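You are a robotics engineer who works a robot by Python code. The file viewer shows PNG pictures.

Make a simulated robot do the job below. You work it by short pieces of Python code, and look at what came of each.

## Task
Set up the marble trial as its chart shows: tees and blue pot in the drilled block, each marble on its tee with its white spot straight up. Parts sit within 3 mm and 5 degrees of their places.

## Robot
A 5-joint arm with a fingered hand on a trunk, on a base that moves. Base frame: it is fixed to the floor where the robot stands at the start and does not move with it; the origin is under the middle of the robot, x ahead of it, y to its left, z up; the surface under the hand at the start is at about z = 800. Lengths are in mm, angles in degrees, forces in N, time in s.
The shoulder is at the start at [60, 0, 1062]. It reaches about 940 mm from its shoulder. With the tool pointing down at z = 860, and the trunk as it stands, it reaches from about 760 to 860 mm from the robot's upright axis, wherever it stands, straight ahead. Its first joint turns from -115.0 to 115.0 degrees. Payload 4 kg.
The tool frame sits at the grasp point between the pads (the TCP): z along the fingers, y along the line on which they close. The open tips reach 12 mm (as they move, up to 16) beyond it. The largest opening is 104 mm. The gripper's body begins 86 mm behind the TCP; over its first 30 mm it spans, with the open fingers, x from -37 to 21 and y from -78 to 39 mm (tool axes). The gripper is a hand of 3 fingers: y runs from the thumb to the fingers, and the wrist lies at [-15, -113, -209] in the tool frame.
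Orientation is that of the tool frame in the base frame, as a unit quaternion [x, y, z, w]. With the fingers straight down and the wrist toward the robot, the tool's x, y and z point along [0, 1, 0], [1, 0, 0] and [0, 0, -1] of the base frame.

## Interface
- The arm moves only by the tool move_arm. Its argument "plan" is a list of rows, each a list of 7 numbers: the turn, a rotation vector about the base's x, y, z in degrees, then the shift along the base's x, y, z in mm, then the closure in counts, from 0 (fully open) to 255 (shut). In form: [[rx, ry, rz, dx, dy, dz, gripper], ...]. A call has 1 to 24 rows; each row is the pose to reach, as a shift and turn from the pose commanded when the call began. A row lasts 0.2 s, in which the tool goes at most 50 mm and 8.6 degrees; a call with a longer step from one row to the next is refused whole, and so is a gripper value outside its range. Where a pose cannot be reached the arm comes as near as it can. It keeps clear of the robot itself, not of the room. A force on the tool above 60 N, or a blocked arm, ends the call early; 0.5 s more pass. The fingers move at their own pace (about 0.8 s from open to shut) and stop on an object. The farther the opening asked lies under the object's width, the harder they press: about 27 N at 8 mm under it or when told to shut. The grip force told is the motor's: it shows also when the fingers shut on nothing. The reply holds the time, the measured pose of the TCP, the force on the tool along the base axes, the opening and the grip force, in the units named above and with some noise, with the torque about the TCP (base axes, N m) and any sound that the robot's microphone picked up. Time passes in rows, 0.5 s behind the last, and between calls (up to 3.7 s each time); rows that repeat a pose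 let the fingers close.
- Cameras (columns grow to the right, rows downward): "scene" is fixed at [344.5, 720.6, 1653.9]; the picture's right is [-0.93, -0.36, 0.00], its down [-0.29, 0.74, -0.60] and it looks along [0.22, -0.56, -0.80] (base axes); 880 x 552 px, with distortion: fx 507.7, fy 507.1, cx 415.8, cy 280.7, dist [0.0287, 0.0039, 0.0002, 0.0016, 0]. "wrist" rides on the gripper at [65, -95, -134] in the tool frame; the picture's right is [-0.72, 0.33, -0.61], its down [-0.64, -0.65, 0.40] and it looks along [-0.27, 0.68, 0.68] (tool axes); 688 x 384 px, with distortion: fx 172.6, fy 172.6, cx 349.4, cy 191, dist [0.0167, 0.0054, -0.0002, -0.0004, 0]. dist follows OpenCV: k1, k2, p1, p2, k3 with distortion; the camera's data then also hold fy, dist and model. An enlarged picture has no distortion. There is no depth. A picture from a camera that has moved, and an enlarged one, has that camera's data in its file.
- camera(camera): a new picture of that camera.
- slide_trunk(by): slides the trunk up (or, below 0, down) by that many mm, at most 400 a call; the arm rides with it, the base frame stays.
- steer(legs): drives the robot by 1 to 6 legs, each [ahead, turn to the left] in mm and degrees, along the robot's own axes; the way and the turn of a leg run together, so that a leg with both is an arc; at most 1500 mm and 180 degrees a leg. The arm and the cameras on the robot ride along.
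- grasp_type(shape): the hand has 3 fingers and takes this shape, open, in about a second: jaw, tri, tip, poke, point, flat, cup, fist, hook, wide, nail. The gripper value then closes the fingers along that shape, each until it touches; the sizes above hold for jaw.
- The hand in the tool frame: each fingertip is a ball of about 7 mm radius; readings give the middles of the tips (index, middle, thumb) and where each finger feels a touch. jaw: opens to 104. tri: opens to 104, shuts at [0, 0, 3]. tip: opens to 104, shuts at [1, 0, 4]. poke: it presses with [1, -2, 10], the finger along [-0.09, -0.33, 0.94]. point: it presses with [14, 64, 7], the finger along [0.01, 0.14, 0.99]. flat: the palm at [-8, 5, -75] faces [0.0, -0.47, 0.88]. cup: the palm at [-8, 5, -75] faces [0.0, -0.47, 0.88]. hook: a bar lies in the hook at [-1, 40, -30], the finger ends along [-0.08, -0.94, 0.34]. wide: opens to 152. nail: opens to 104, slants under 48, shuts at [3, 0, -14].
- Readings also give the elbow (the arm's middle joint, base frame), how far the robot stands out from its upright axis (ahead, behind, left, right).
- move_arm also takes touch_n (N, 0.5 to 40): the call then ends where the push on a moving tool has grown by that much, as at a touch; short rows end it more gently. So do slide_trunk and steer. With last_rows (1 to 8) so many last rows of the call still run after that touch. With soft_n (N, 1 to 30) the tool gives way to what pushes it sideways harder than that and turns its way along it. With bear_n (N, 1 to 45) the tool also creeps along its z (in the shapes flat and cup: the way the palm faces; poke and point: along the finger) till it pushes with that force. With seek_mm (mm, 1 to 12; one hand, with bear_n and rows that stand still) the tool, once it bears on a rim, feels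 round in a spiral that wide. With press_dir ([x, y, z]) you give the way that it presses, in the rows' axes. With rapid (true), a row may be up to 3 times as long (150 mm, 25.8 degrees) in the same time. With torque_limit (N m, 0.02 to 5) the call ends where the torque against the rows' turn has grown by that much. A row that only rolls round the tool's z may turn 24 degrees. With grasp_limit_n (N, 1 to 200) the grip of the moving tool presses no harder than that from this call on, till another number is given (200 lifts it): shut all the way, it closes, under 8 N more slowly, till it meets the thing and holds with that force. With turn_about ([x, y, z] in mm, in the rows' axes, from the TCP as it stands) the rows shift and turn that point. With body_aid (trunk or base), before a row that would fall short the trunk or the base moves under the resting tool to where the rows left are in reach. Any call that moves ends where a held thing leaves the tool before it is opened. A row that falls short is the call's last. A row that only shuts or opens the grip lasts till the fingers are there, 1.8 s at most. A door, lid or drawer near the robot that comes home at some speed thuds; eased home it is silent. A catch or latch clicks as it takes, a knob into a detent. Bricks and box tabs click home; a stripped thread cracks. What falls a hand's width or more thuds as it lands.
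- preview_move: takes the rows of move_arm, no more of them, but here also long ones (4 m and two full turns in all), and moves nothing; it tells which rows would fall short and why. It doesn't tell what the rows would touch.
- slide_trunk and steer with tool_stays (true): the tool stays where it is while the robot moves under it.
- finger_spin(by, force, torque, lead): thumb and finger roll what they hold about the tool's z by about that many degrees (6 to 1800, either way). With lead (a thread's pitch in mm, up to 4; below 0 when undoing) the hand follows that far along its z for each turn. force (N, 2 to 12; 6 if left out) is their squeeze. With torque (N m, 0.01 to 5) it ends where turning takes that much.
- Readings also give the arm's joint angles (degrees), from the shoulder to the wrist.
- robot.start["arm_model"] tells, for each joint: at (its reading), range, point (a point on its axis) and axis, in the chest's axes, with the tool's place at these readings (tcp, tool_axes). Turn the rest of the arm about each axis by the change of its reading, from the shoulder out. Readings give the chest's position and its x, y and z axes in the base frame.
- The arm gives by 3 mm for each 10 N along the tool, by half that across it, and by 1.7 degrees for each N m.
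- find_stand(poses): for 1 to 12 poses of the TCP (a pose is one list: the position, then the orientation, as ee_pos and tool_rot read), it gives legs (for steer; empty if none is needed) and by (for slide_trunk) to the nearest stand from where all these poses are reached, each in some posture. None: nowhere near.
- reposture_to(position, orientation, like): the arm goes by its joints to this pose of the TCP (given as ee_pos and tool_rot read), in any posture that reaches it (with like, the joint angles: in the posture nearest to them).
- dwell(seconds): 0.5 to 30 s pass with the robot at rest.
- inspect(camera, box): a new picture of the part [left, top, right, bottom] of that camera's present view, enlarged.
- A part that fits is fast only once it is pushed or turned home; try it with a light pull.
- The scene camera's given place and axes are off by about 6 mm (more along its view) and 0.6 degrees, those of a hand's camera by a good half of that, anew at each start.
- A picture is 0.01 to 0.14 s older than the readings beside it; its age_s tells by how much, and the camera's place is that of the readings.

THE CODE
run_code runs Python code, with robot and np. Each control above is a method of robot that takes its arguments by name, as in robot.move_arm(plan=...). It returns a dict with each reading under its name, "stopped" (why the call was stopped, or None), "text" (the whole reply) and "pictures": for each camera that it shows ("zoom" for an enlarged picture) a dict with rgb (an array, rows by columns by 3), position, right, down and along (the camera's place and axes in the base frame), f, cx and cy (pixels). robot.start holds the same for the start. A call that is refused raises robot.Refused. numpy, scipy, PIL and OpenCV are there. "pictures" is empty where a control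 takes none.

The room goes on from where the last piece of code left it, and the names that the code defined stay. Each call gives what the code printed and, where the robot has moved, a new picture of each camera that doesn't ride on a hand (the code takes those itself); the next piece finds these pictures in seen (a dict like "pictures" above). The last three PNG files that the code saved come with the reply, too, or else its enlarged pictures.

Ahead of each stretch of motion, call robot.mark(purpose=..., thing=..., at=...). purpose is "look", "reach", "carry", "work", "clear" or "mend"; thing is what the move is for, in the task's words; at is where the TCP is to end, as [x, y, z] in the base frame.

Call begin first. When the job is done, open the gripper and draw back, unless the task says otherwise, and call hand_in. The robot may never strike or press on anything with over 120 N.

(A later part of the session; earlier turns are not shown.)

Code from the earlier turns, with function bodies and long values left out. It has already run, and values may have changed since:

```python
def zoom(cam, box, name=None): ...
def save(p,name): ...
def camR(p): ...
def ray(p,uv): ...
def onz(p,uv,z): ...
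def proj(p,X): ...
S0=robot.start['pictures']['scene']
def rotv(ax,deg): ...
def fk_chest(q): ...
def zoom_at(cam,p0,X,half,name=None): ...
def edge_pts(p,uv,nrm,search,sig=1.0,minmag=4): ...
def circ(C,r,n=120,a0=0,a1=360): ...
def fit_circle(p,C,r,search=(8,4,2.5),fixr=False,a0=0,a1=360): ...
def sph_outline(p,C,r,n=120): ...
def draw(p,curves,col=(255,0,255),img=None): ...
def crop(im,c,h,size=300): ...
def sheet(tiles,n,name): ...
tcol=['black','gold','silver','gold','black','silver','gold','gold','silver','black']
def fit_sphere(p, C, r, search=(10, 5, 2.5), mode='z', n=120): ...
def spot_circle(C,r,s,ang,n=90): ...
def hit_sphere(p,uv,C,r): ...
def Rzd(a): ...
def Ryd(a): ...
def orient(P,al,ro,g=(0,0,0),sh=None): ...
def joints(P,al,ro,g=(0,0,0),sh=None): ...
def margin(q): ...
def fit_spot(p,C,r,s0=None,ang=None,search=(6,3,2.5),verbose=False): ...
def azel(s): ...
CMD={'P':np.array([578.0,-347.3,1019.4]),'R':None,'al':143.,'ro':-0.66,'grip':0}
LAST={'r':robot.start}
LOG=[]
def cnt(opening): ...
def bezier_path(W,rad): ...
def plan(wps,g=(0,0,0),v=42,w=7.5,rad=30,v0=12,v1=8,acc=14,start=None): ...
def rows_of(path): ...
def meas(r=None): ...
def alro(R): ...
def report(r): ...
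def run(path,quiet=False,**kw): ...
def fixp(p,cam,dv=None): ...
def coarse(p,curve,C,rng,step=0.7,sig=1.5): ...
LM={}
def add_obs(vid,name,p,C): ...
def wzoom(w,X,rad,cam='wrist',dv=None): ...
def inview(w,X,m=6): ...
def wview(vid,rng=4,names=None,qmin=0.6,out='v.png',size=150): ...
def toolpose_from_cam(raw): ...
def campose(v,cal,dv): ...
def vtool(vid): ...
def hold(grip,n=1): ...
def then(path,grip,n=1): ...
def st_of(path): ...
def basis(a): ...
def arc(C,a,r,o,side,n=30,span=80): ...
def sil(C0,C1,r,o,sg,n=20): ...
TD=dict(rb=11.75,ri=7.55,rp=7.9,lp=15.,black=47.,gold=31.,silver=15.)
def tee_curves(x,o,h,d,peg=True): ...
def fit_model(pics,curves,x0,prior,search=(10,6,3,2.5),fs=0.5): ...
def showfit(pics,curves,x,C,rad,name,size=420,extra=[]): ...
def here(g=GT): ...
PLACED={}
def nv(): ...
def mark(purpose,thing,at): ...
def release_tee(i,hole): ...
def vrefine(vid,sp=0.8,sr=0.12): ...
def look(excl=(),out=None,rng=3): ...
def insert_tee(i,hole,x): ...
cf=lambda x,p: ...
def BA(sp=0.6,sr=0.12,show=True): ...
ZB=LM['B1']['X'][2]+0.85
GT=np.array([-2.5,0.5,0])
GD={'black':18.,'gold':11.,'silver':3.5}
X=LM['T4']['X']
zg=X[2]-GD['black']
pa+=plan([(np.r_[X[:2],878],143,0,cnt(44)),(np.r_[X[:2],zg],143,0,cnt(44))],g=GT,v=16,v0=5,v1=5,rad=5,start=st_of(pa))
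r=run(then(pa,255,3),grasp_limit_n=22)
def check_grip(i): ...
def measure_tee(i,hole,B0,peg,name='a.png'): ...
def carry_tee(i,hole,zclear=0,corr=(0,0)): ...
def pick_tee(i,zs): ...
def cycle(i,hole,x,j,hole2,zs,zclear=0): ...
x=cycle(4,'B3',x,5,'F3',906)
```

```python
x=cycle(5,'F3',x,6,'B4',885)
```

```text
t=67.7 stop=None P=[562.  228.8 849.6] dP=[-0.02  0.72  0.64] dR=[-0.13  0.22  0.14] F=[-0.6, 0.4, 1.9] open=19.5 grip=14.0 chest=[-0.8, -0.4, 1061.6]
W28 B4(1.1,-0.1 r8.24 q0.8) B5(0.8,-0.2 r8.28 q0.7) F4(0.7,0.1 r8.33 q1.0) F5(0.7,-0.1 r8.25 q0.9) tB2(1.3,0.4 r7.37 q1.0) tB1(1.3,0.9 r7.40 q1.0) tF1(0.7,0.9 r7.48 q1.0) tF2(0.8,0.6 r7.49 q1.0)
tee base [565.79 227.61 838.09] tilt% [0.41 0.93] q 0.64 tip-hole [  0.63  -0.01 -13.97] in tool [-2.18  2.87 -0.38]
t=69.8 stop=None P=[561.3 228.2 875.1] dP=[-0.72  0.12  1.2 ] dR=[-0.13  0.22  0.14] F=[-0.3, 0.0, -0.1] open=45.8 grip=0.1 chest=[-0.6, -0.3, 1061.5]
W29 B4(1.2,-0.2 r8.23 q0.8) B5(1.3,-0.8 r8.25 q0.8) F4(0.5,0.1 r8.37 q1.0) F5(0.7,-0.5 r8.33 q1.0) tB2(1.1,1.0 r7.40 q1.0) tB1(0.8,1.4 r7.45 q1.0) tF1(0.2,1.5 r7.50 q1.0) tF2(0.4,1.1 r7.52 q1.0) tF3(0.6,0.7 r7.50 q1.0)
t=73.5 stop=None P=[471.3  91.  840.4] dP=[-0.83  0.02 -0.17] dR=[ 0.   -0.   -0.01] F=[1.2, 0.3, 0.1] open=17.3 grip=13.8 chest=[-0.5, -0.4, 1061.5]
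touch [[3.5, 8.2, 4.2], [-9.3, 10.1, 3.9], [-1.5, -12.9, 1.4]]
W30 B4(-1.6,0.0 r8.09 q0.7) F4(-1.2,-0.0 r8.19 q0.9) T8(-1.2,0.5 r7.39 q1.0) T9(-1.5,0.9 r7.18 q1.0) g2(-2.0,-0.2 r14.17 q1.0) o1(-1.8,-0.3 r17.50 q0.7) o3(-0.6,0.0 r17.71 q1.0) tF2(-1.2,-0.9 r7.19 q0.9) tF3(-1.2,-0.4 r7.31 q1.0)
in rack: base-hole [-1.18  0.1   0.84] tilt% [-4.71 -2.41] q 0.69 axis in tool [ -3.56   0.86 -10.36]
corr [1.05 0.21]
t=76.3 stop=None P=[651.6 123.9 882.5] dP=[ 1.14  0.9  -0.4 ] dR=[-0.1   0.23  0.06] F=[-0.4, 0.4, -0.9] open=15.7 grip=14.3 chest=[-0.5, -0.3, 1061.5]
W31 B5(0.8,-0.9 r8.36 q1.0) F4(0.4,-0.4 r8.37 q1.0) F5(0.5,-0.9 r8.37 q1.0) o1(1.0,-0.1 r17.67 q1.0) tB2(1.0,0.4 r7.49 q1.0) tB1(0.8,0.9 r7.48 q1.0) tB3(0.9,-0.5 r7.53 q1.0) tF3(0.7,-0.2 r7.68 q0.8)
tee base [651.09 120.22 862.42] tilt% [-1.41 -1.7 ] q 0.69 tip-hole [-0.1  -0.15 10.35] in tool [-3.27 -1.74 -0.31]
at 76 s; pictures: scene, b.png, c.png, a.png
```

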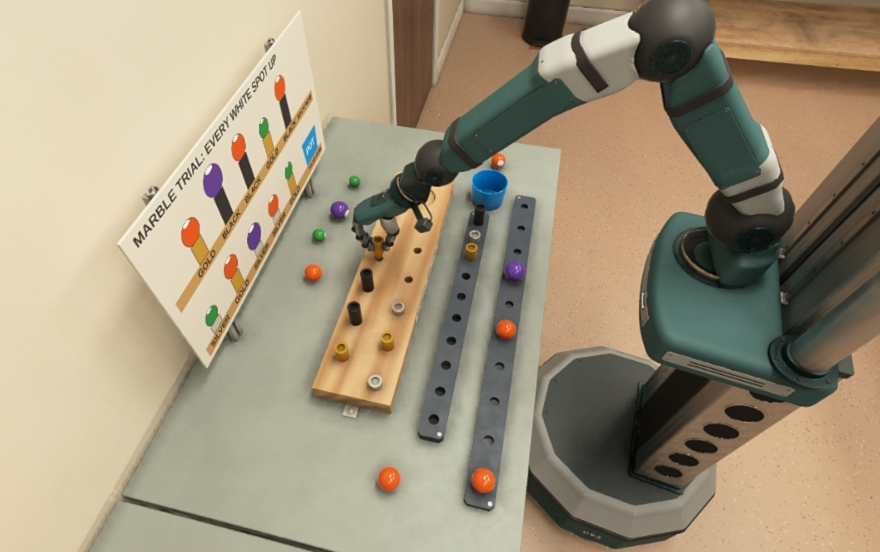

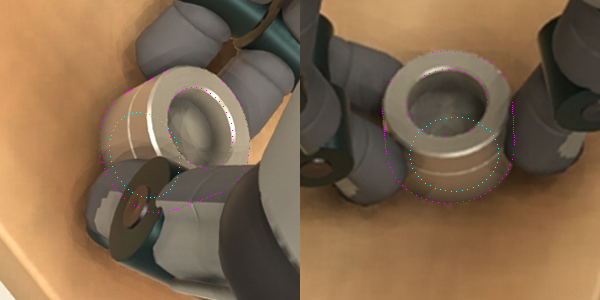

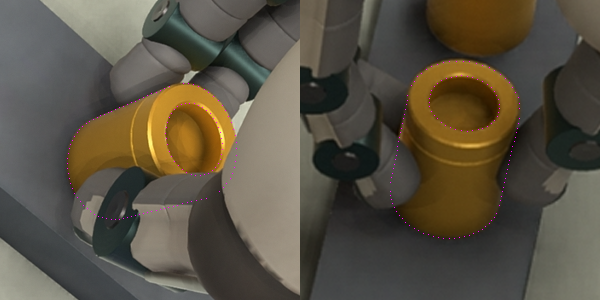

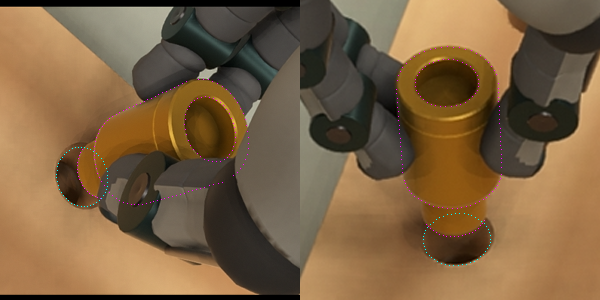

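```python
x=cycle(6,'B4',x,8,'F4',893)
```

```text
t=78.0 stop=None P=[651.7 123.9 859.1] dP=[0.36 0.49 1.62] dR=[-0.01  0.16  0.03] F=[1.4, 0.6, 2.3] open=15.7 grip=19.1 chest=[-0.8, -0.4, 1061.6]
W32 B5(0.6,-0.1 r8.33 q1.0) F4(0.6,0.3 r8.34 q1.0) F5(0.5,0.1 r8.34 q1.0) o1(0.9,0.2 r17.64 q1.0) tB2(1.0,0.4 r7.44 q1.0) tB3(0.8,-0.1 r7.45 q1.0) tF3(1.0,0.2 r7.62 q0.8)
tee base [651.58 120.54 837.97] tilt% [-0.56  0.06] q 0.69 tip-hole [  0.27  -0.1  -14.09] in tool [-3.4  -1.31 -0.24]
t=80.1 stop=None P=[651.1 124.5 889.1] dP=[-0.24  1.09 -0.8 ] dR=[-0.01  0.16  0.03] F=[1.0, -0.3, -0.4] open=44.2 grip=0.1 chest=[-0.6, -0.4, 1061.5]
W33 B5(-1.1,-0.3 r8.28 q0.6) F4(-0.6,-0.4 r8.31 q1.0) F5(-0.8,-0.3 r8.30 q1.0) g1(-1.8,-0.1 r14.15 q0.7) o1(-1.0,-0.8 r17.56 q1.0) tB2(-0.4,-1.0 r7.42 q1.0) tB1(-0.2,-1.0 r7.43 q1.0) tB3(-0.8,-1.1 r7.48 q1.0) tF3(0.0,-0.8 r7.63 q0.8) tB4(-1.3,-0.8 r7.42 q1.0)
t=84.3 stop=None P=[484.1 -12.7 832.3] dP=[-1.79 -0.87  0.14] dR=[-0.07  0.25  0.13] F=[0.5, 1.1, 0.8] open=23.6 grip=9.1 chest=[-0.7, -0.3, 1061.5]
touch [[4.1, 13.2, 5.4], None, [-1.3, -9.4, 1.8]]
GRASP?
at 84 s; pictures: scene, b.png
```

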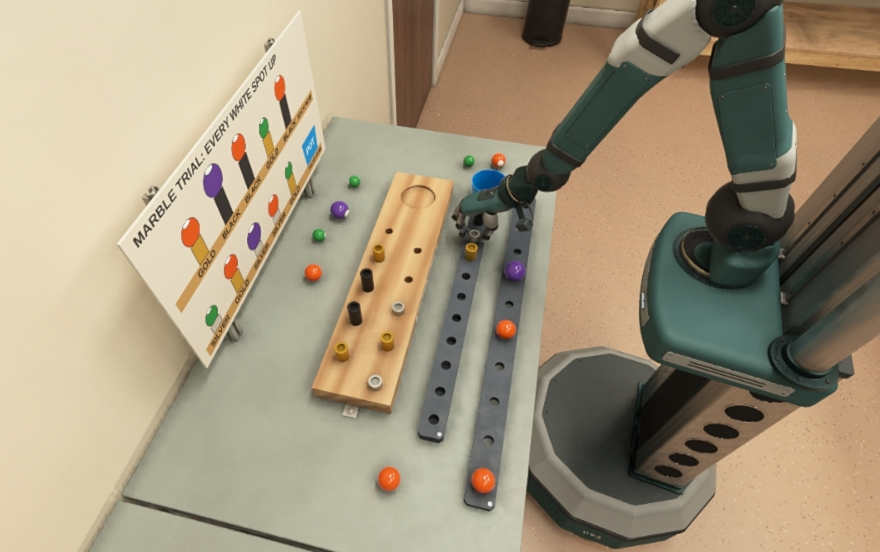

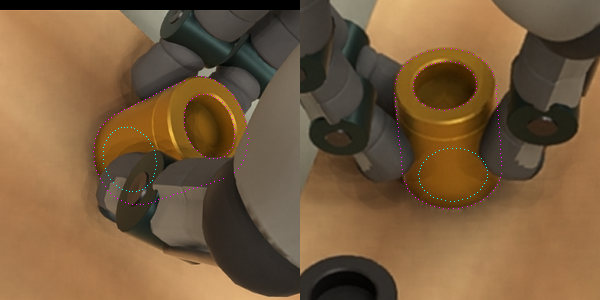

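```python
print(LAST['r']['fingertips'])
x=check_grip(8)
```

```text
[[6.0, 15.8, 3.9], [-11.3, 22.8, 2.3], [0.0, -14.4, 1.8]]
W34 B5(0.6,-0.4 r8.10 q0.7) F4(0.8,-0.6 r8.21 q0.9) F5(0.6,-0.3 r8.22 q0.9) T7(0.6,0.1 r7.48 q0.9) g1(0.5,-0.4 r14.16 q0.9) g2(1.3,-0.7 r14.23 q0.9) p1(1.7,-0.7 r20.77 q0.8) p2(0.7,3.4 r21.48 q0.8) o1(1.0,-0.7 r17.55 q0.8) tB4(-0.5,-1.2 r7.12 q0.8)
in rack: base-hole [ 4.79 -3.37 -1.99] tilt% [-21.21  11.95] q 0.28 axis in tool [-2.35  0.61 -3.6 ]
at 84 s; pictures: c.png
```

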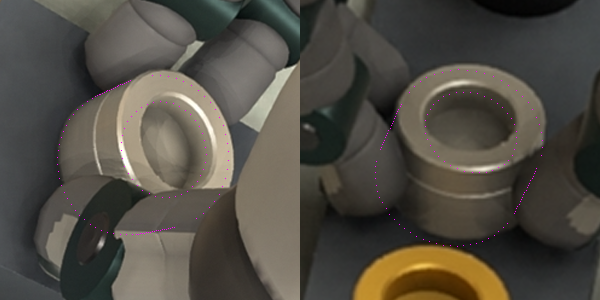

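```python
r=robot.dwell(seconds=0.5); LAST['r']=r; report(r); print(r['fingertips'],r.get('touch'))
vid,w,dv=look(); P,R=vtool(vid); Sx=fixp(S0,'scene')
pw=wzoom(w,P,25,dv=dv); ps=wzoom(Sx,P,20,cam='scene')
showfit([pw,ps],lambda x,p:[],None,P,35,'a.png',500);
```

```text
t=84.8 stop=None P=[484.  -12.3 832.4] dP=[-1.89 -0.47  0.24] dR=[-0.07  0.41  0.22] F=[0.3, 2.7, 1.8] open=20.7 grip=13.6 chest=[-0.8, -0.2, 1061.5]
[[6.0, 15.8, 3.9], [-11.1, 20.1, 2.8], [0.0, -14.4, 1.8]] [[3.8, 13.1, 4.7], [-9.1, 14.4, 1.3], [-1.8, -9.2, 2.4]]
W35 B5(0.7,-0.4 r8.03 q0.7) F4(0.9,-0.6 r8.22 q0.9) F5(0.7,-0.4 r8.22 q0.9) T7(0.7,0.1 r7.48 q0.9) g1(0.6,-0.5 r14.16 q0.9) g2(1.4,-0.7 r14.24 q0.9) p1(1.7,-0.8 r20.75 q0.8) p2(0.8,3.4 r21.48 q0.8) o1(1.2,-0.8 r17.55 q0.8) tB4(-0.5,-1.2 r7.14 q0.8)
at 85 s; pictures: scene, a.png
```

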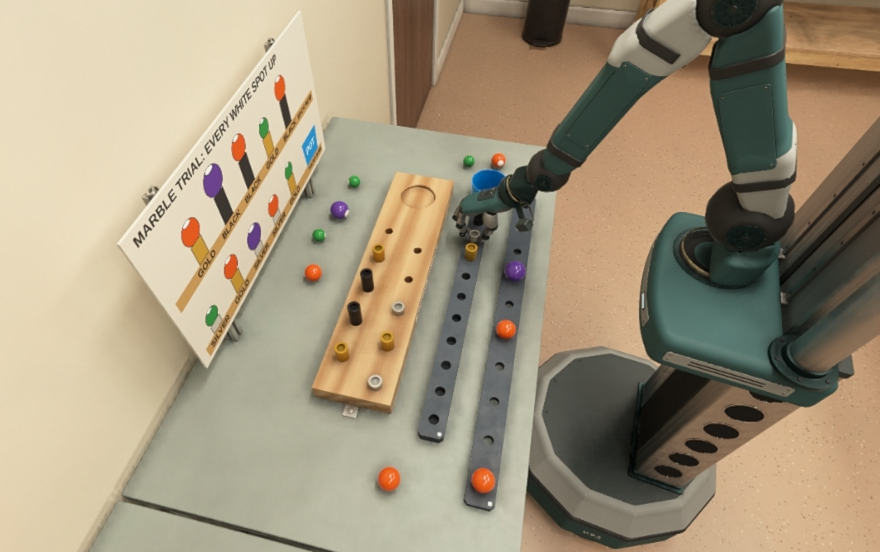

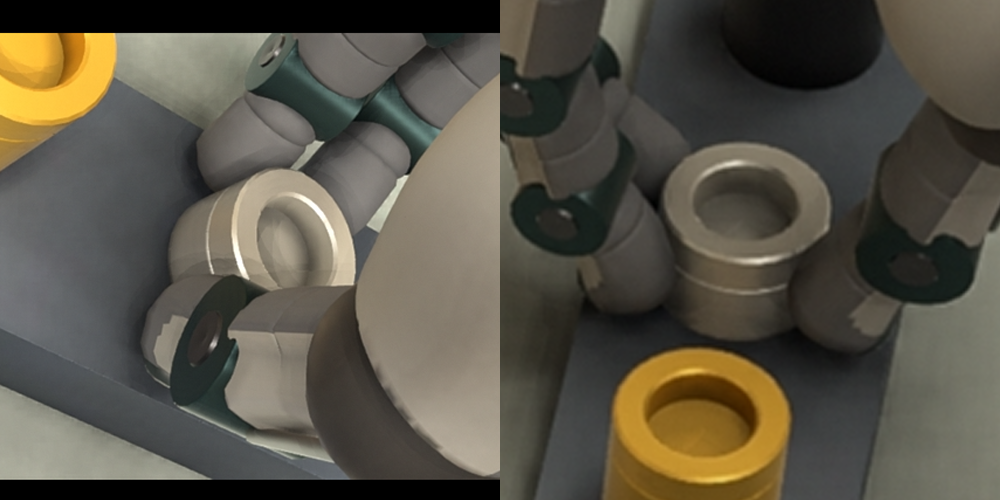

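```python
x=carry_tee(8,'F4',0,(0,0.8)); print(LAST['r']['fingertips'],LAST['r'].get('touch'))
```

```text
t=86.5 stop=stopped in row 6: the held thing left the tool; the commanded pose is now the measured one P=[486.4  -8.4 868.6] dP=[0. 0. 0.] dR=[0. 0. 0.] F=[0.3, 1.3, 0.2] open=3.1 grip=0.1 chest=[-1.1, -0.2, 1061.5]
[[5.9, 6.0, 3.8], [-10.4, 12.0, 3.9], [-0.1, -6.8, 3.1]] None
at 86 s; pictures: scene
```

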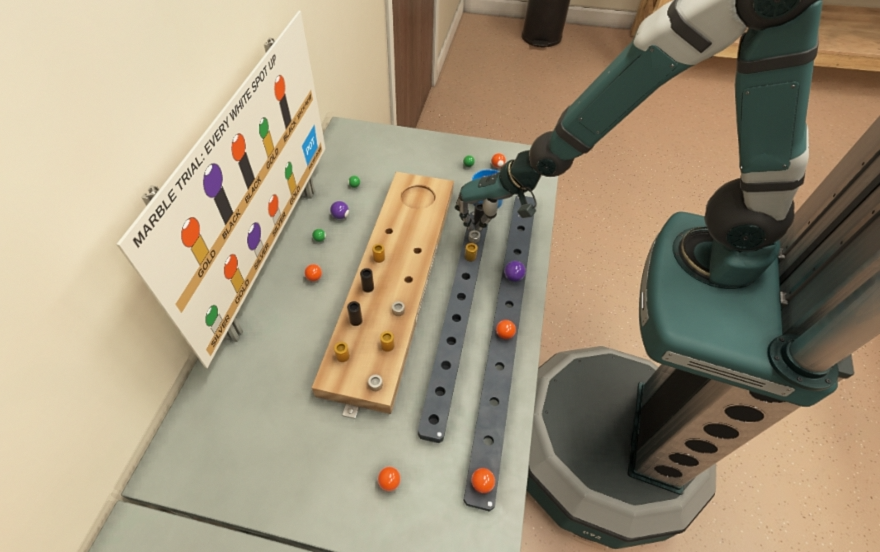

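```python
vid,w,dv=look(); P,R=vtool(vid); Sx=fixp(S0,'scene'); X=LM['T8']['X']
pw=wzoom(w,X,25,dv=dv); ps=wzoom(Sx,X,20,cam='scene')
cf=lambda x,p: tee_curves(x,p['position'],16,TD,peg=False)
x,q=fit_model([pw,ps],cf,np.r_[X[:2],X[2]-16,0,0],np.array([1,1,1,4,4]),search=(8,5,3,2.5)); print(x-np.r_[X-[0,0,16],0,0],q,P,CMD)
showfit([pw,ps],cf,x,X,35,'a.png',500);
for c,r in LOG[-22:]: print(r['time_s'],c['grip'],r['opening'],r['grasp_force'],r['fingertips'])
```

```text
W36 B5(-0.2,0.7 r8.22 q0.8) F4(-0.5,1.3 r8.33 q1.0) F5(-0.6,0.9 r8.32 q1.0) T7(-1.2,1.0 r7.61 q0.9) g1(0.1,-0.0 r14.22 q0.9) g2(1.0,0.8 r14.27 q0.8) p1(0.9,0.4 r20.78 q0.7) o1(0.7,1.3 r17.60 q0.8) o2(-1.3,-0.6 r17.57 q0.7) pot(-1.2,-0.0 r38.97 q1.0) tB3(-0.0,1.0 r7.25 q0.9) tF3(-0.3,1.4 r7.42 q1.0) tB4(-0.6,0.6 r7.35 q1.0)
[ 0.86 -0.48  0.13 -1.72  2.48] 0.8544776119402985 [486.56  -8.86 869.27] {'P': array([486.4,  -8.4, 868.6]), 'R': array([[ 0.06,  1.  , -0.01],
       [ 1.  , -0.06,  0.  ],
       [-0.  , -0.01, -1.  ]]), 'al': np.float64(143.32409010111976), 'ro': np.float64(-0.016512297001868563), 'grip': np.float64(255.0)}
32.3 255.0 15.2 12.0 [[5.8, 10.2, 3.4], [-11.1, 14.4, 3.3], [0.2, -17.0, 3.3]]
34.3 147.1153846153846 43.6 0.0 [[6.4, 28.4, 4.5], [-10.8, 28.8, 4.0], [0.7, -29.6, 3.3]]
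37.7 255 17.2 11.8 [[6.2, 13.1, 3.4], [-10.9, 14.6, 4.3], [0.0, -16.6, 3.8]]
39.7 255.0 17.6 10.9 [[6.2, 12.9, 2.6], [-11.2, 15.9, 2.9], [0.0, -16.6, 3.8]]
41.8 255.0 17.8 11.3 [[6.1, 11.8, 3.2], [-10.8, 15.0, 2.6], [0.0, -16.6, 3.8]]
43.9 147.1153846153846 45.2 0.0 [[6.4, 29.3, 3.2], [-10.9, 29.5, 2.5], [-0.1, -30.0, 2.6]]
47.8 255 17.0 10.4 [[5.9, 10.2, 3.2], [-11.1, 17.9, 4.1], [0.5, -13.8, 2.0]]
49.0 255.0 0.4 0.0 [[5.6, 4.3, 4.6], [-10.3, 8.4, 3.3], [0.4, -8.0, 2.4]]
52.8 255 13.6 15.4 [[6.2, 14.4, 4.4], [-11.9, 14.8, 5.1], [-0.1, -15.4, 3.5]]
55.6 255.0 12.9 22.1 [[6.2, 14.1, 3.2], [-12.9, 14.3, 5.3], [1.2, -14.7, 3.0]]
57.1 255.0 12.9 22.6 [[6.2, 14.1, 3.2], [-12.9, 14.3, 5.3], [1.2, -14.7, 3.0]]
59.4 147.1153846153846 44.9 0.0 [[6.1, 27.9, 4.1], [-11.0, 30.0, 3.6], [0.2, -30.0, 3.7]]
63.5 255 19.8 13.6 [[5.2, 18.1, 2.6], [-11.8, 16.7, 4.0], [1.0, -12.7, 2.6]]
66.1 255.0 20.4 14.3 [[5.8, 17.0, 2.5], [-11.3, 16.8, 3.7], [-1.0, -14.5, 1.7]]
67.7 255.0 19.5 14.0 [[5.8, 17.0, 2.5], [-10.6, 16.3, 4.6], [0.4, -13.6, 3.4]]
69.8 147.1153846153846 45.8 0.1 [[5.7, 29.4, 4.2], [-10.7, 29.0, 3.4], [0.5, -30.8, 2.6]]
73.5 255 17.3 13.8 [[6.1, 12.0, 4.1], [-10.6, 14.0, 4.2], [-0.4, -17.5, 1.4]]
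76.3 255.0 15.7 14.3 [[6.6, 11.2, 4.1], [-10.6, 14.0, 4.2], [0.9, -18.1, 1.5]]
78.0 255.0 15.7 19.1 [[6.6, 11.2, 4.1], [-10.6, 14.0, 4.2], [0.9, -18.1, 1.5]]
80.1 147.1153846153846 44.2 0.1 [[6.4, 29.6, 4.1], [-10.9, 28.5, 4.4], [-0.3, -30.1, 2.5]]
84.3 255 23.6 9.1 [[6.0, 15.8, 3.9], [-11.3, 22.8, 2.3], [0.0, -14.4, 1.8]]
86.5 255.0 3.1 0.1 [[5.9, 6.0, 3.8], [-10.4, 12.0, 3.9], [-0.1, -6.8, 3.1]]
at 86 s; pictures: a.png
```

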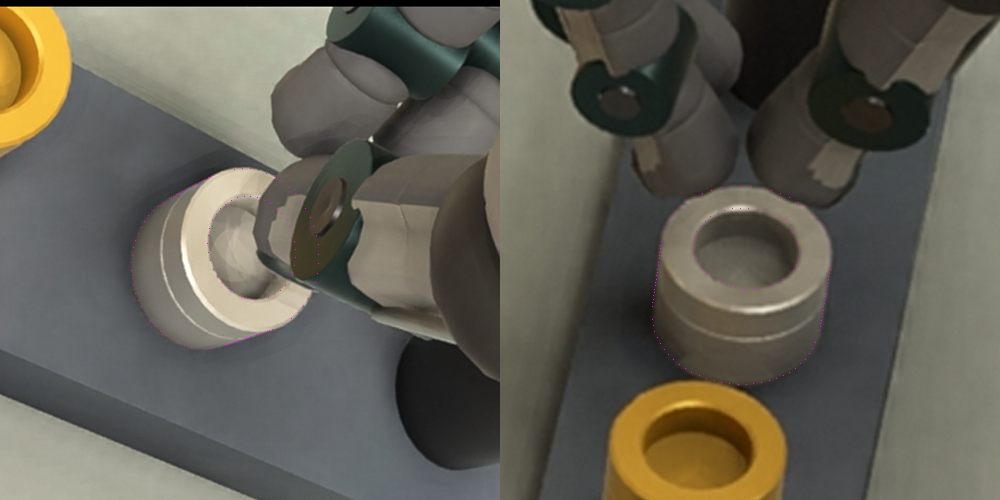

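```python
CMD['P']=vtool('W36')[0]-np.array([0.2,0,0.2])
GT=np.array([-2.1,0.5,0])
X=LM['T8']['X']+[0.5,-0.1,0]; zg=X[2]-GD['silver']
mark('mend','silver tee',[X[0],X[1],zg])
pa=plan([(np.r_[X[:2],852],143,0,cnt(34)),(np.r_[X[:2],zg],143,0,cnt(34))],g=GT,v=12,v0=4,v1=4,rad=5)
pa=[(P,R,a,b,cnt(34)) for P,R,a,b,_ in pa]
r=run(then(pa,255,4),grasp_limit_n=20); print(r['fingertips'],r.get('touch'),r.get('mean force'))
x=check_grip(8)
```

```text
t=89.2 stop=None P=[487.1 -12.8 831.3] dP=[ 0.74 -0.48 -0.86] dR=[-0.08  0.08  0.12] F=[-1.0, -0.4, 0.8] open=19.4 grip=14.2 chest=[-0.7, -0.4, 1061.5]
[[5.6, 13.6, 3.3], [-12.1, 12.5, 3.6], [1.4, -16.4, 2.3]] [[3.7, 10.1, 3.1], [-9.0, 9.6, 4.2], [-0.2, -12.3, 1.9]] [0.74, -0.02, 0.39]
W37 B5(0.3,0.3 r8.04 q0.7) F4(0.2,0.7 r8.26 q0.9) F5(0.0,0.4 r8.26 q0.9) T7(-0.4,0.5 r7.54 q0.9) g1(-0.3,0.1 r14.20 q0.9) g2(0.6,0.4 r14.27 q0.9) p1(1.1,0.1 r20.82 q0.8) p2(-1.1,3.8 r21.65 q0.7) o1(0.1,0.4 r17.71 q0.9) tB4(-0.4,0.1 r7.14 q0.8)
in rack: base-hole [0.02 0.08 0.52] tilt% [2.18 1.21] q 0.65 axis in tool [-1.84 -0.74 -3.73]
at 89 s; pictures: scene, c.png
```

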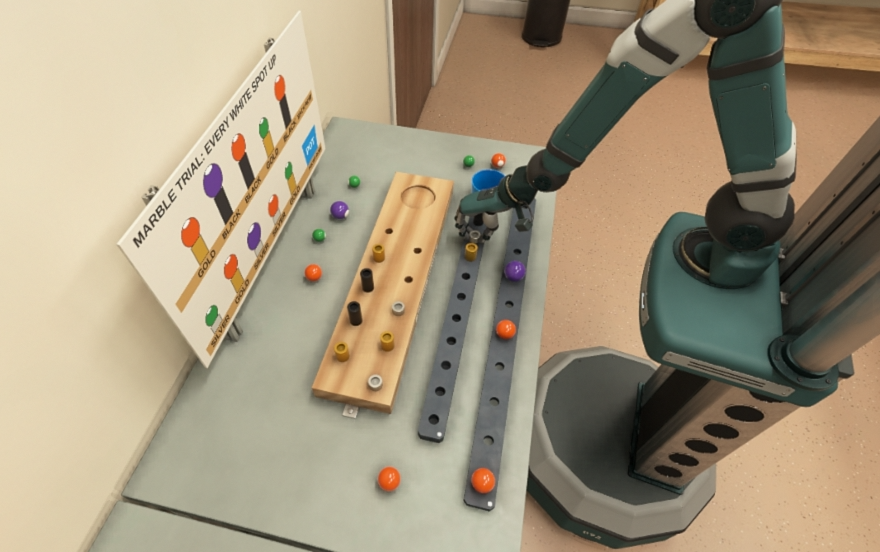

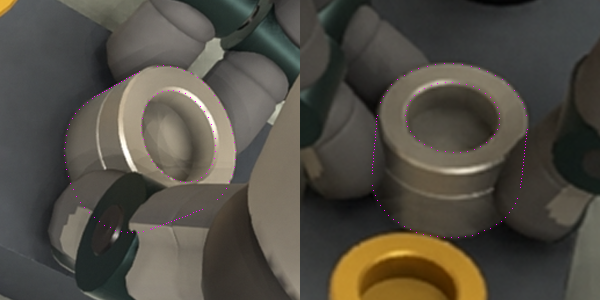

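```python
x=carry_tee(8,'F4'); print(LAST['r']['fingertips'],LAST['r'].get('touch'))
```

```text
t=92.0 stop=None P=[572.5 153.2 874.6] dP=[-1.49  1.17  0.2 ] dR=[-0.07 -0.09  0.25] F=[-0.2, 0.4, -0.4] open=18.4 grip=13.7 chest=[-0.7, -0.3, 1061.5]
W38 F5(0.3,-0.9 r8.30 q1.0) o1(0.7,-1.3 r17.40 q0.7) rec(0.0,-1.1 r38.21 q0.7) tB2(0.5,-1.3 r7.35 q1.0) tB1(0.7,-1.4 r7.36 q1.0) tF1(0.9,-1.1 r7.42 q1.0) tF2(0.8,-1.1 r7.44 q1.0) tB3(0.2,-1.5 r7.34 q1.0) tF3(0.7,-1.0 r7.48 q1.0)
tee base [572.93 151.47 862.24] tilt% [ 1.4  -1.51] q 0.61 tip-hole [-2.29  1.56 10.18] in tool [-2.   -0.99 -0.24]
[[6.4, 13.0, 3.2], [-11.5, 13.4, 3.7], [-0.1, -17.9, 1.8]] [[3.6, 9.2, 3.0], [-7.9, 8.9, 4.2], [-0.8, -13.2, 2.3]]
at 92 s; pictures: scene, a.png
```

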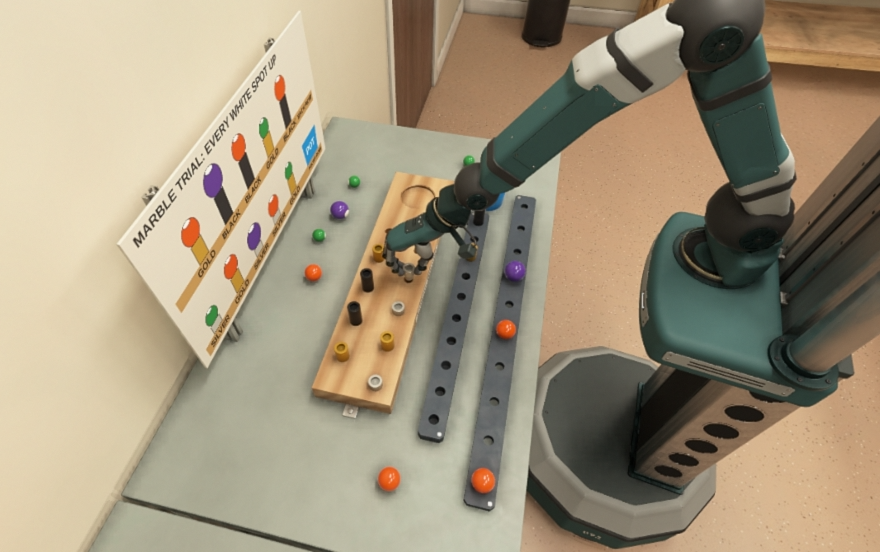

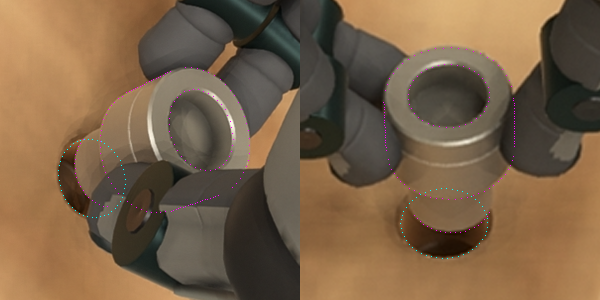

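```python
def pick_tee(i,zs):
    col=tcol[i]; X=LM['T%d'%i]['X']; zg=X[2]-GD[col]; c=here(GT)
    mark('reach',col+' tee',[X[0],X[1],zg])
    d=X[:2]-c[:2]; d/=np.linalg.norm(d); wp=[]
    if zs>c[2]+4: wp.append((np.r_[c[:2]+d*12,zs],143,0,cnt(44)))
    wp+=[(np.r_[X[:2],max(zs-8,X[2]+42)],143,0,cnt(36)),(np.r_[X[:2],zg],143,0,cnt(35))]
    pa=plan(wp,g=GT,rad=[15,32][-len(wp)+1:],v1=4)
    r=run(then(pa,255,4),grasp_limit_n=20); LM['T%d'%i]['gone']=True
    print('tips',r['fingertips'],'touch',r.get('touch'),r.get('mean force')); return r
def cycle(i,hole,x,j,hole2,zs,zclear=0):
    r,x=insert_tee(i,hole,x)
    if r['stopped'] or x[2]>ZB+2: print('NOT SEATED'); return x
    release_tee(i,hole); look()
    if j is None: return x
    r=pick_tee(j,zs); ft=r['fingertips']
    if r['stopped'] or not 10<r['opening']<22 or any(t is None for t in r.get('touch',[None])) or abs(ft[0][1]-ft[1][1])>3.5: print('GRASP?'); return x
    x=check_grip(j); X=LM['T%d'%j]['X']; off=x[:2]+x[3:5]/100*(TD[tcol[j]]-GD[tcol[j]]-4)-X[:2]
    corr=-np.clip(off,-1.5,1.5)*0.7 if np.linalg.norm(off)>0.8 else (0,0); print('corr',corr)
    return carry_tee(j,hole2,zclear,corr)
x=cycle(8,'F4',x,7,'F5',885)
```

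```text
t=93.6 stop=None P=[575.  152.  849.7] dP=[-0.65  0.55  0.65] dR=[-0.14 -0.18  0.19] F=[-0.2, -0.5, 0.6] open=18.4 grip=14.3 chest=[-0.8, -0.4, 1061.6]
W39 B5(-0.3,-1.8 r7.98 q0.7) F5(-0.6,-1.0 r8.35 q1.0) o1(1.3,-0.8 r17.54 q0.6) rec(-0.7,-2.1 r38.43 q0.7) tB2(0.7,0.2 r7.39 q1.0) tB1(0.6,0.7 r7.39 q1.0) tF2(0.0,0.5 r7.49 q1.0) tB3(0.3,-0.8 r7.39 q1.0) tF3(-0.2,-0.1 r7.52 q1.0)
tee base [575.16 149.77 837.83] tilt% [-1.21  0.46] q 0.67 tip-hole [  0.33  -0.44 -14.23] in tool [-1.94 -1.15 -0.29]
t=95.6 stop=None P=[575.5 150.5 874.3] dP=[-0.15 -0.95  0.4 ] dR=[-0.14 -0.18  0.19] F=[1.0, -0.3, 0.3] open=44.1 grip=0.1 chest=[-0.8, -0.5, 1061.5]
W40 F5(-0.1,-0.2 r8.30 q0.7) o1(-0.0,0.1 r17.40 q0.7) rec(0.3,-0.2 r38.23 q0.8) tB2(-0.8,-0.6 r7.32 q1.0) tB1(-0.9,-0.9 r7.35 q1.0) tF1(-0.7,-1.1 r7.40 q1.0) tF2(-0.5,-0.8 r7.42 q1.0) tB3(-0.8,-0.6 r7.34 q1.0) tF3(-0.3,-0.4 r7.48 q0.9) tF4(-0.6,-0.4 r7.43 q1.0)
t=99.1 stop=None P=[478.8  39.9 841.8] dP=[-0.29  0.84  1.24] dR=[-0.08  0.08  0.22] F=[0.5, -1.1, 0.7] open=16.4 grip=14.1 chest=[-0.7, -0.4, 1061.6]
tips [[5.9, 13.3, 3.5], [-11.0, 13.4, 4.9], [0.4, -16.5, 3.1]] touch [[2.8, 10.2, 3.0], [-9.4, 10.0, 4.7], [0.1, -12.1, 3.7]] [0.15, 0.23, 0.48]
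W41 B5(-1.1,0.4 r7.96 q0.6) F5(-0.8,0.1 r8.18 q0.9) T9(-0.8,1.3 r7.22 q1.0) g2(-1.2,0.2 r14.18 q1.0) p1(-0.9,0.4 r20.64 q0.7) p2(0.0,2.4 r21.47 q0.8) o1(-0.7,-0.1 r17.48 q0.8) tB3(-1.5,-1.2 r7.11 q0.6) tF3(-0.5,-0.7 r7.32 q1.0) tB4(-2.2,-0.5 r7.12 q0.7) tF4(-1.2,-0.7 r7.34 q1.0)
in rack: base-hole [-0.34 -0.28  0.16] tilt% [-0.16 -1.36] q 0.71 axis in tool [ -2.53   0.41 -11.  ]
corr (0, 0)
t=101.6 stop=None P=[584.8  75.8 882.8] dP=[ 0.57  0.97 -0.1 ] dR=[ 0.   -0.   -0.01] F=[0.6, 0.1, 0.2] open=16.4 grip=14.5 chest=[-0.8, -0.4, 1061.5]
W42 g2(1.9,-0.5 r14.13 q0.8) o1(0.9,-0.0 r17.56 q0.9) rec(0.5,-1.1 r38.34 q0.7) tB2(0.4,0.0 r7.39 q1.0) tF2(0.3,0.0 r7.45 q1.0) tB3(0.3,-0.5 r7.41 q1.0) tF3(0.4,-0.1 r7.49 q1.0) tB4(-0.0,-0.6 r7.47 q1.0) tF4(-0.1,-0.5 r7.54 q1.0)
tee base [584.44  72.85 863.04] tilt% [-0.1  -3.03] q 0.69 tip-hole [-0.51  0.51 10.98] in tool [-3.25 -0.47 -0.61]
at 102 s; pictures: scene, b.png, c.png, a.png
```

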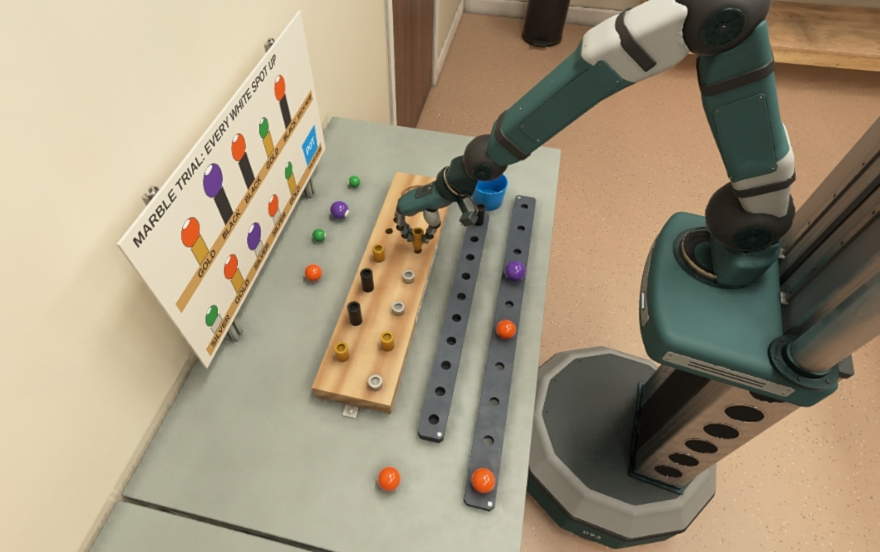

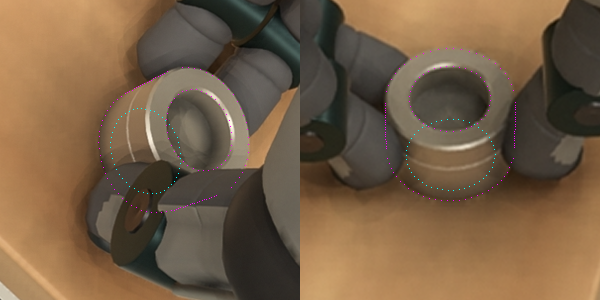

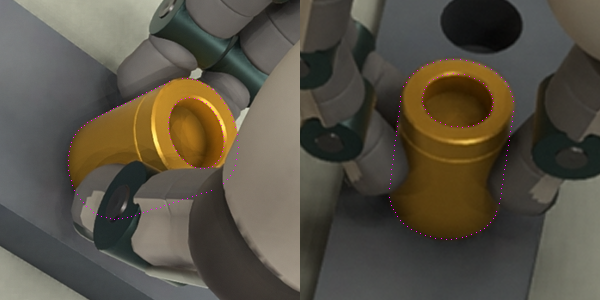

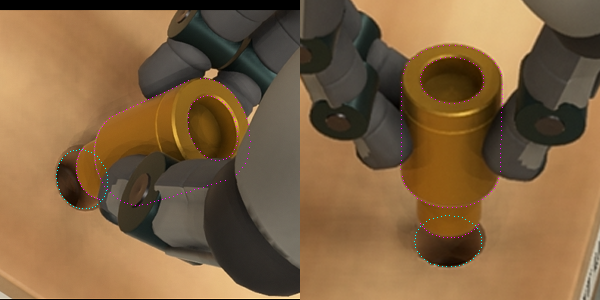

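```python
x=cycle(7,'F5',x,9,'B5',895)
```

```text
t=103.3 stop=None P=[584.4  75.5 858.8] dP=[-0.27  0.69  1.61] dR=[ 0.02 -0.32  0.  ] F=[-0.6, 0.3, 2.0] open=16.1 grip=20.0 chest=[-0.9, -0.4, 1061.6]
W43 g2(2.4,-0.5 r14.25 q0.7) o1(1.9,0.3 r17.60 q0.8) rec(0.7,-1.1 r38.41 q0.7) tB2(1.1,0.8 r7.37 q1.0) tB3(1.0,-0.1 r7.40 q1.0) tF3(0.7,0.3 r7.50 q1.0) tB4(0.5,-0.4 r7.45 q1.0) tF4(0.2,-0.3 r7.53 q1.0)
tee base [585.22  72.77 838.11] tilt% [ 0.27 -0.58] q 0.69 tip-hole [  0.22   0.06 -13.95] in tool [-2.92 -0.48 -0.89]
t=105.4 stop=None P=[584.6  75.8 889.2] dP=[-0.07  0.99 -0.7 ] dR=[-0.07 -0.25  0.  ] F=[0.5, 0.1, 0.7] open=44.9 grip=0.0 chest=[-0.5, -0.4, 1061.5]
W44 g2(1.0,-0.1 r13.95 q0.7) o1(0.1,0.1 r17.53 q0.9) rec(-0.6,0.0 r38.14 q0.6) tB2(-0.1,0.1 r7.38 q1.0) tF2(-0.0,0.1 r7.45 q1.0) tB3(-0.4,-0.4 r7.40 q1.0) tF3(-0.0,0.1 r7.49 q1.0) tB4(-0.9,-0.2 r7.44 q1.0) tF4(-0.7,-0.2 r7.53 q0.9) tF5(-0.4,-0.1 r7.43 q1.0)
t=108.9 stop=None P=[493.8 -62.9 849.7] dP=[ 1.06  0.79 -0.04] dR=[ 0.07 -0.09 -0.04] F=[0.1, -0.1, 0.8] open=18.8 grip=13.8 chest=[-0.7, -0.4, 1061.5]
tips [[6.1, 14.1, 2.7], [-11.5, 16.2, 4.3], [0.1, -15.7, 2.7]] touch [[4.2, 10.7, 2.2], [-9.3, 11.7, 3.0], [-0.5, -10.9, 2.9]] [0.2, -0.12, 0.4]
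W45 B5(0.8,-0.3 r8.21 q0.8) g1(0.9,-1.0 r14.22 q0.9) g2(1.4,-0.4 r14.28 q0.8) p1(1.5,-0.6 r20.81 q0.7) rec(0.7,-0.7 r38.30 q0.7) tB4(0.3,-0.6 r7.28 q0.9) tF4(0.3,-0.4 r7.41 q1.0) tF5(0.5,-0.5 r7.41 q1.0)
in rack: base-hole [ 0.65 -0.2   0.18] tilt% [ 0.87 -1.91] q 0.60 axis in tool [ -2.87   0.03 -18.08]
corr [-0.61  0.49]
t=111.8 stop=None P=[662.   45.4 891.5] dP=[ 1.22  0.   -0.4 ] dR=[ 0.08 -0.08  0.03] F=[-0.7, 0.7, -0.5] open=17.1 grip=19.6 chest=[-0.6, -0.4, 1061.5]
W46 g2(1.3,1.0 r14.21 q0.7) o1(1.0,1.3 r17.68 q1.0) rec(0.0,1.1 r38.35 q0.8) tB2(1.0,1.8 r7.46 q1.0) tB3(0.8,1.1 r7.48 q1.0) tB4(0.1,1.0 r7.54 q1.0) tF4(0.5,1.0 r7.63 q0.7) tF5(0.5,1.4 r7.65 q0.9)
tee base [662.24  43.27 862.45] tilt% [ 2.23 -0.84] q 0.68 tip-hole [ 0.52  0.07 10.38] in tool [-3.54  1.23 -0.64]
at 112 s; pictures: scene, b.png, c.png, a.png
```

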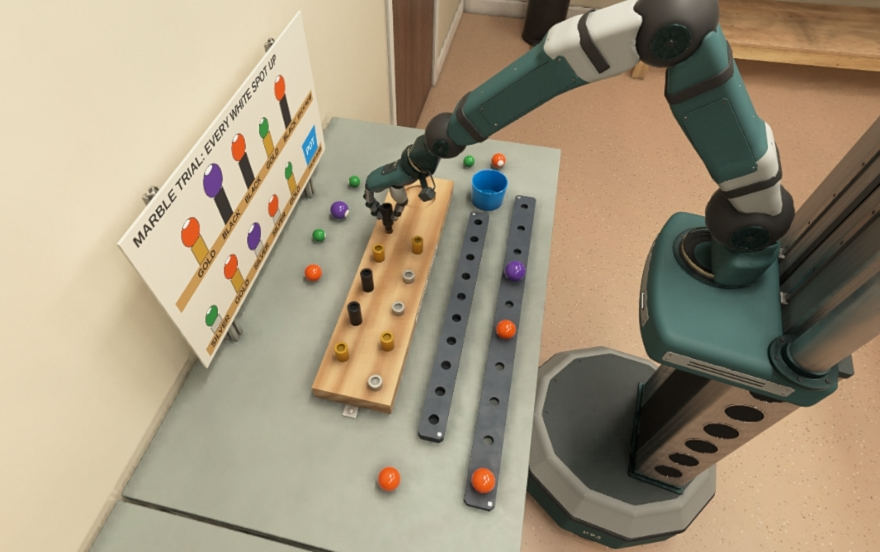

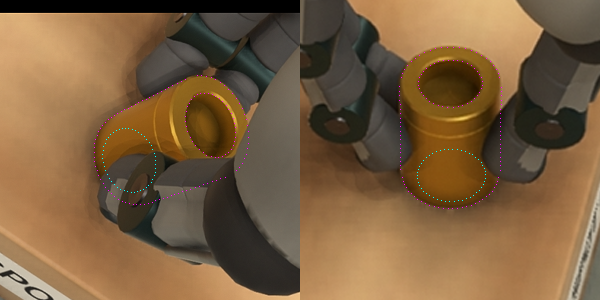

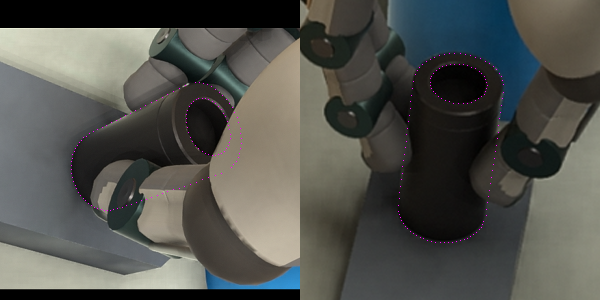

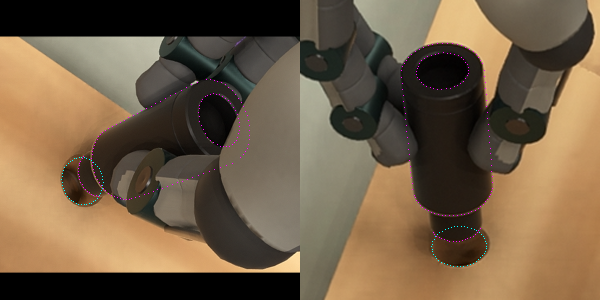

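```python
x=cycle(9,'B5',x,None,None,0)
LM['rec']['r']=38.3; LM['pot']['r']=39.0
Sx=fixp(S0,'scene')
for h in PLACED:
    l=LM['t'+h]; p=wzoom(Sx,l['X'],20,cam='scene'); C,r_,q=fit_circle(p,l['X'],7.5,search=(4,2.5))
    if q>0.8: add_obs('S','t'+h,p,C)
    print(h,(C-l['X'])[:2],round(q,2),end='; ')
BA(); print({k:np.round(l['X'],1).tolist() for k,l in LM.items() if k[0] in 'tgopr'})
Sx=fixp(S0,'scene'); ps=wzoom(Sx,LM['pot']['X']-[0,0,25],60,cam='scene')
def pot_curves(x,p,d=None):
    o=p['position']; B=x[:3]; a=np.array([x[3],x[4],100.]); a/=np.linalg.norm(a); h,rt,rb,ri=x[5:9] if d is None else d; T=B+a*h
    cv=[arc(T,a,ri,o,'far',70,177),arc(T,a,rt,o,'far',40,80),arc(B,a,rb,o,'near',40,75)]
    for sg in (1,-1): cv.append(np.linspace(sil(B,T,rb,o,sg)[0],sil(B,T,rt,o,sg)[-1],16)[2:-2])
    return cv
X=LM['pot']['X']; xp,q=fit_model([ps],pot_curves,np.r_[X[:2],800,0,0,X[2]-800,40.6,37,39],np.array([.1,.1,.1,.01,.01,.1,2,3,2])); print(xp,q)
showfit([ps],pot_curves,xp,X-[0,0,25],60,'a.png',500);
```

```text
t=113.3 stop=None P=[659.7  45.8 866.5] dP=[-0.72 -0.25  0.33] dR=[ 0.09 -0.24 -0.03] F=[0.1, 0.3, -0.3] open=16.7 grip=20.3 chest=[-0.6, -0.4, 1061.6]
W47 g2(2.9,-1.0 r14.31 q0.7) o1(2.3,0.1 r17.81 q1.0) rec(0.3,-2.1 r38.61 q0.9) tB3(1.4,0.3 r7.54 q1.0) tB4(0.7,-0.7 r7.59 q1.0) tF4(0.3,-0.5 r7.67 q0.6) tF5(0.3,-0.8 r7.69 q0.8)
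tee base [660.98  43.61 838.2 ] tilt% [ 0.22 -0.27] q 0.62 tip-hole [ -0.43   0.33 -13.86] in tool [-3.27  0.96 -0.71]
t=115.6 stop=None P=[659.4  45.7 905.6] dP=[-1.02 -0.35 -0.3 ] dR=[ 0.08 -0.08 -0.03] F=[0.5, -0.8, 0.0] open=43.5 grip=0.0 chest=[-0.5, -0.5, 1061.5]
W48 g2(1.1,-0.8 r14.17 q0.7) o1(0.7,-0.9 r17.61 q1.0) rec(0.6,-0.4 r38.33 q0.7) tB2(1.1,-1.1 r7.44 q1.0) tB3(0.9,-1.4 r7.46 q0.9) tB4(0.4,-1.2 r7.53 q1.0) tF4(1.0,-1.4 r7.66 q0.8) tF5(1.1,-0.7 r7.63 q0.9) tB5(0.0,-0.6 r7.39 q1.0)
B2 [0.22 0.1 ] 0.97; B1 [0.21 0.16] 1.0; F1 [0.19 0.36] 0.97; F2 [0.24 0.23] 0.97; B3 [ 0.17 -0.13] 0.85; F3 [0.36 0.31] 0.97; B4 [-0.26 -0.24] 1.0; F4 [-0.08 -0.14] 0.99; F5 [ 0.15 -0.07] 1.0; B5 [-0.62  0.23] 0.99; scene [ 2.24  1.61  9.73 -0.07  0.15  0.43] [1.16 1.06 0.85 0.06 0.06 0.05] 
wrist [ 0.69 -1.47 -0.18  0.26 -0.17  0.13] [0.23 0.23 0.33 0.04 0.04 0.04]
hole z 836.8751503597244
{'g1': [809.9, -94.9, 814.5], 'g2': [809.8, 89.5, 814.5], 'g3': [574.4, -262.1, 814.5], 'p1': [797.7, 9.5, 821.0], 'p2': [382.4, 49.7, 831.2], 'o1': [771.1, 189.2, 817.8], 'o2': [506.1, -286.1, 817.8], 'o3': [364.5, 188.7, 827.6], 'o4': [329.0, 466.7, 827.7], 'o5': [467.4, 513.3, 817.8], 'pot': [497.6, -161.3, 858.0], 'rec': [640.6, -78.5, 836.0], 'tB2': [631.7, 275.7, 885.7], 'tB1': [622.3, 352.5, 869.7], 'tF1': [545.4, 382.7, 853.6], 'tF2': [555.6, 304.5, 869.6], 'tB3': [641.8, 197.5, 885.7], 'tF3': [565.7, 227.5, 853.5], 'tB4': [651.3, 120.1, 869.6], 'tF4': [575.1, 149.6, 853.5], 'tF5': [585.2, 72.5, 869.7], 'tB5': [660.9, 43.1, 885.8]}
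[ 497.79 -161.31  800.02   -0.      0.     56.74   39.96   36.87   39.95] 0.7873563218390804
at 116 s; pictures: scene, b.png, a.png
```

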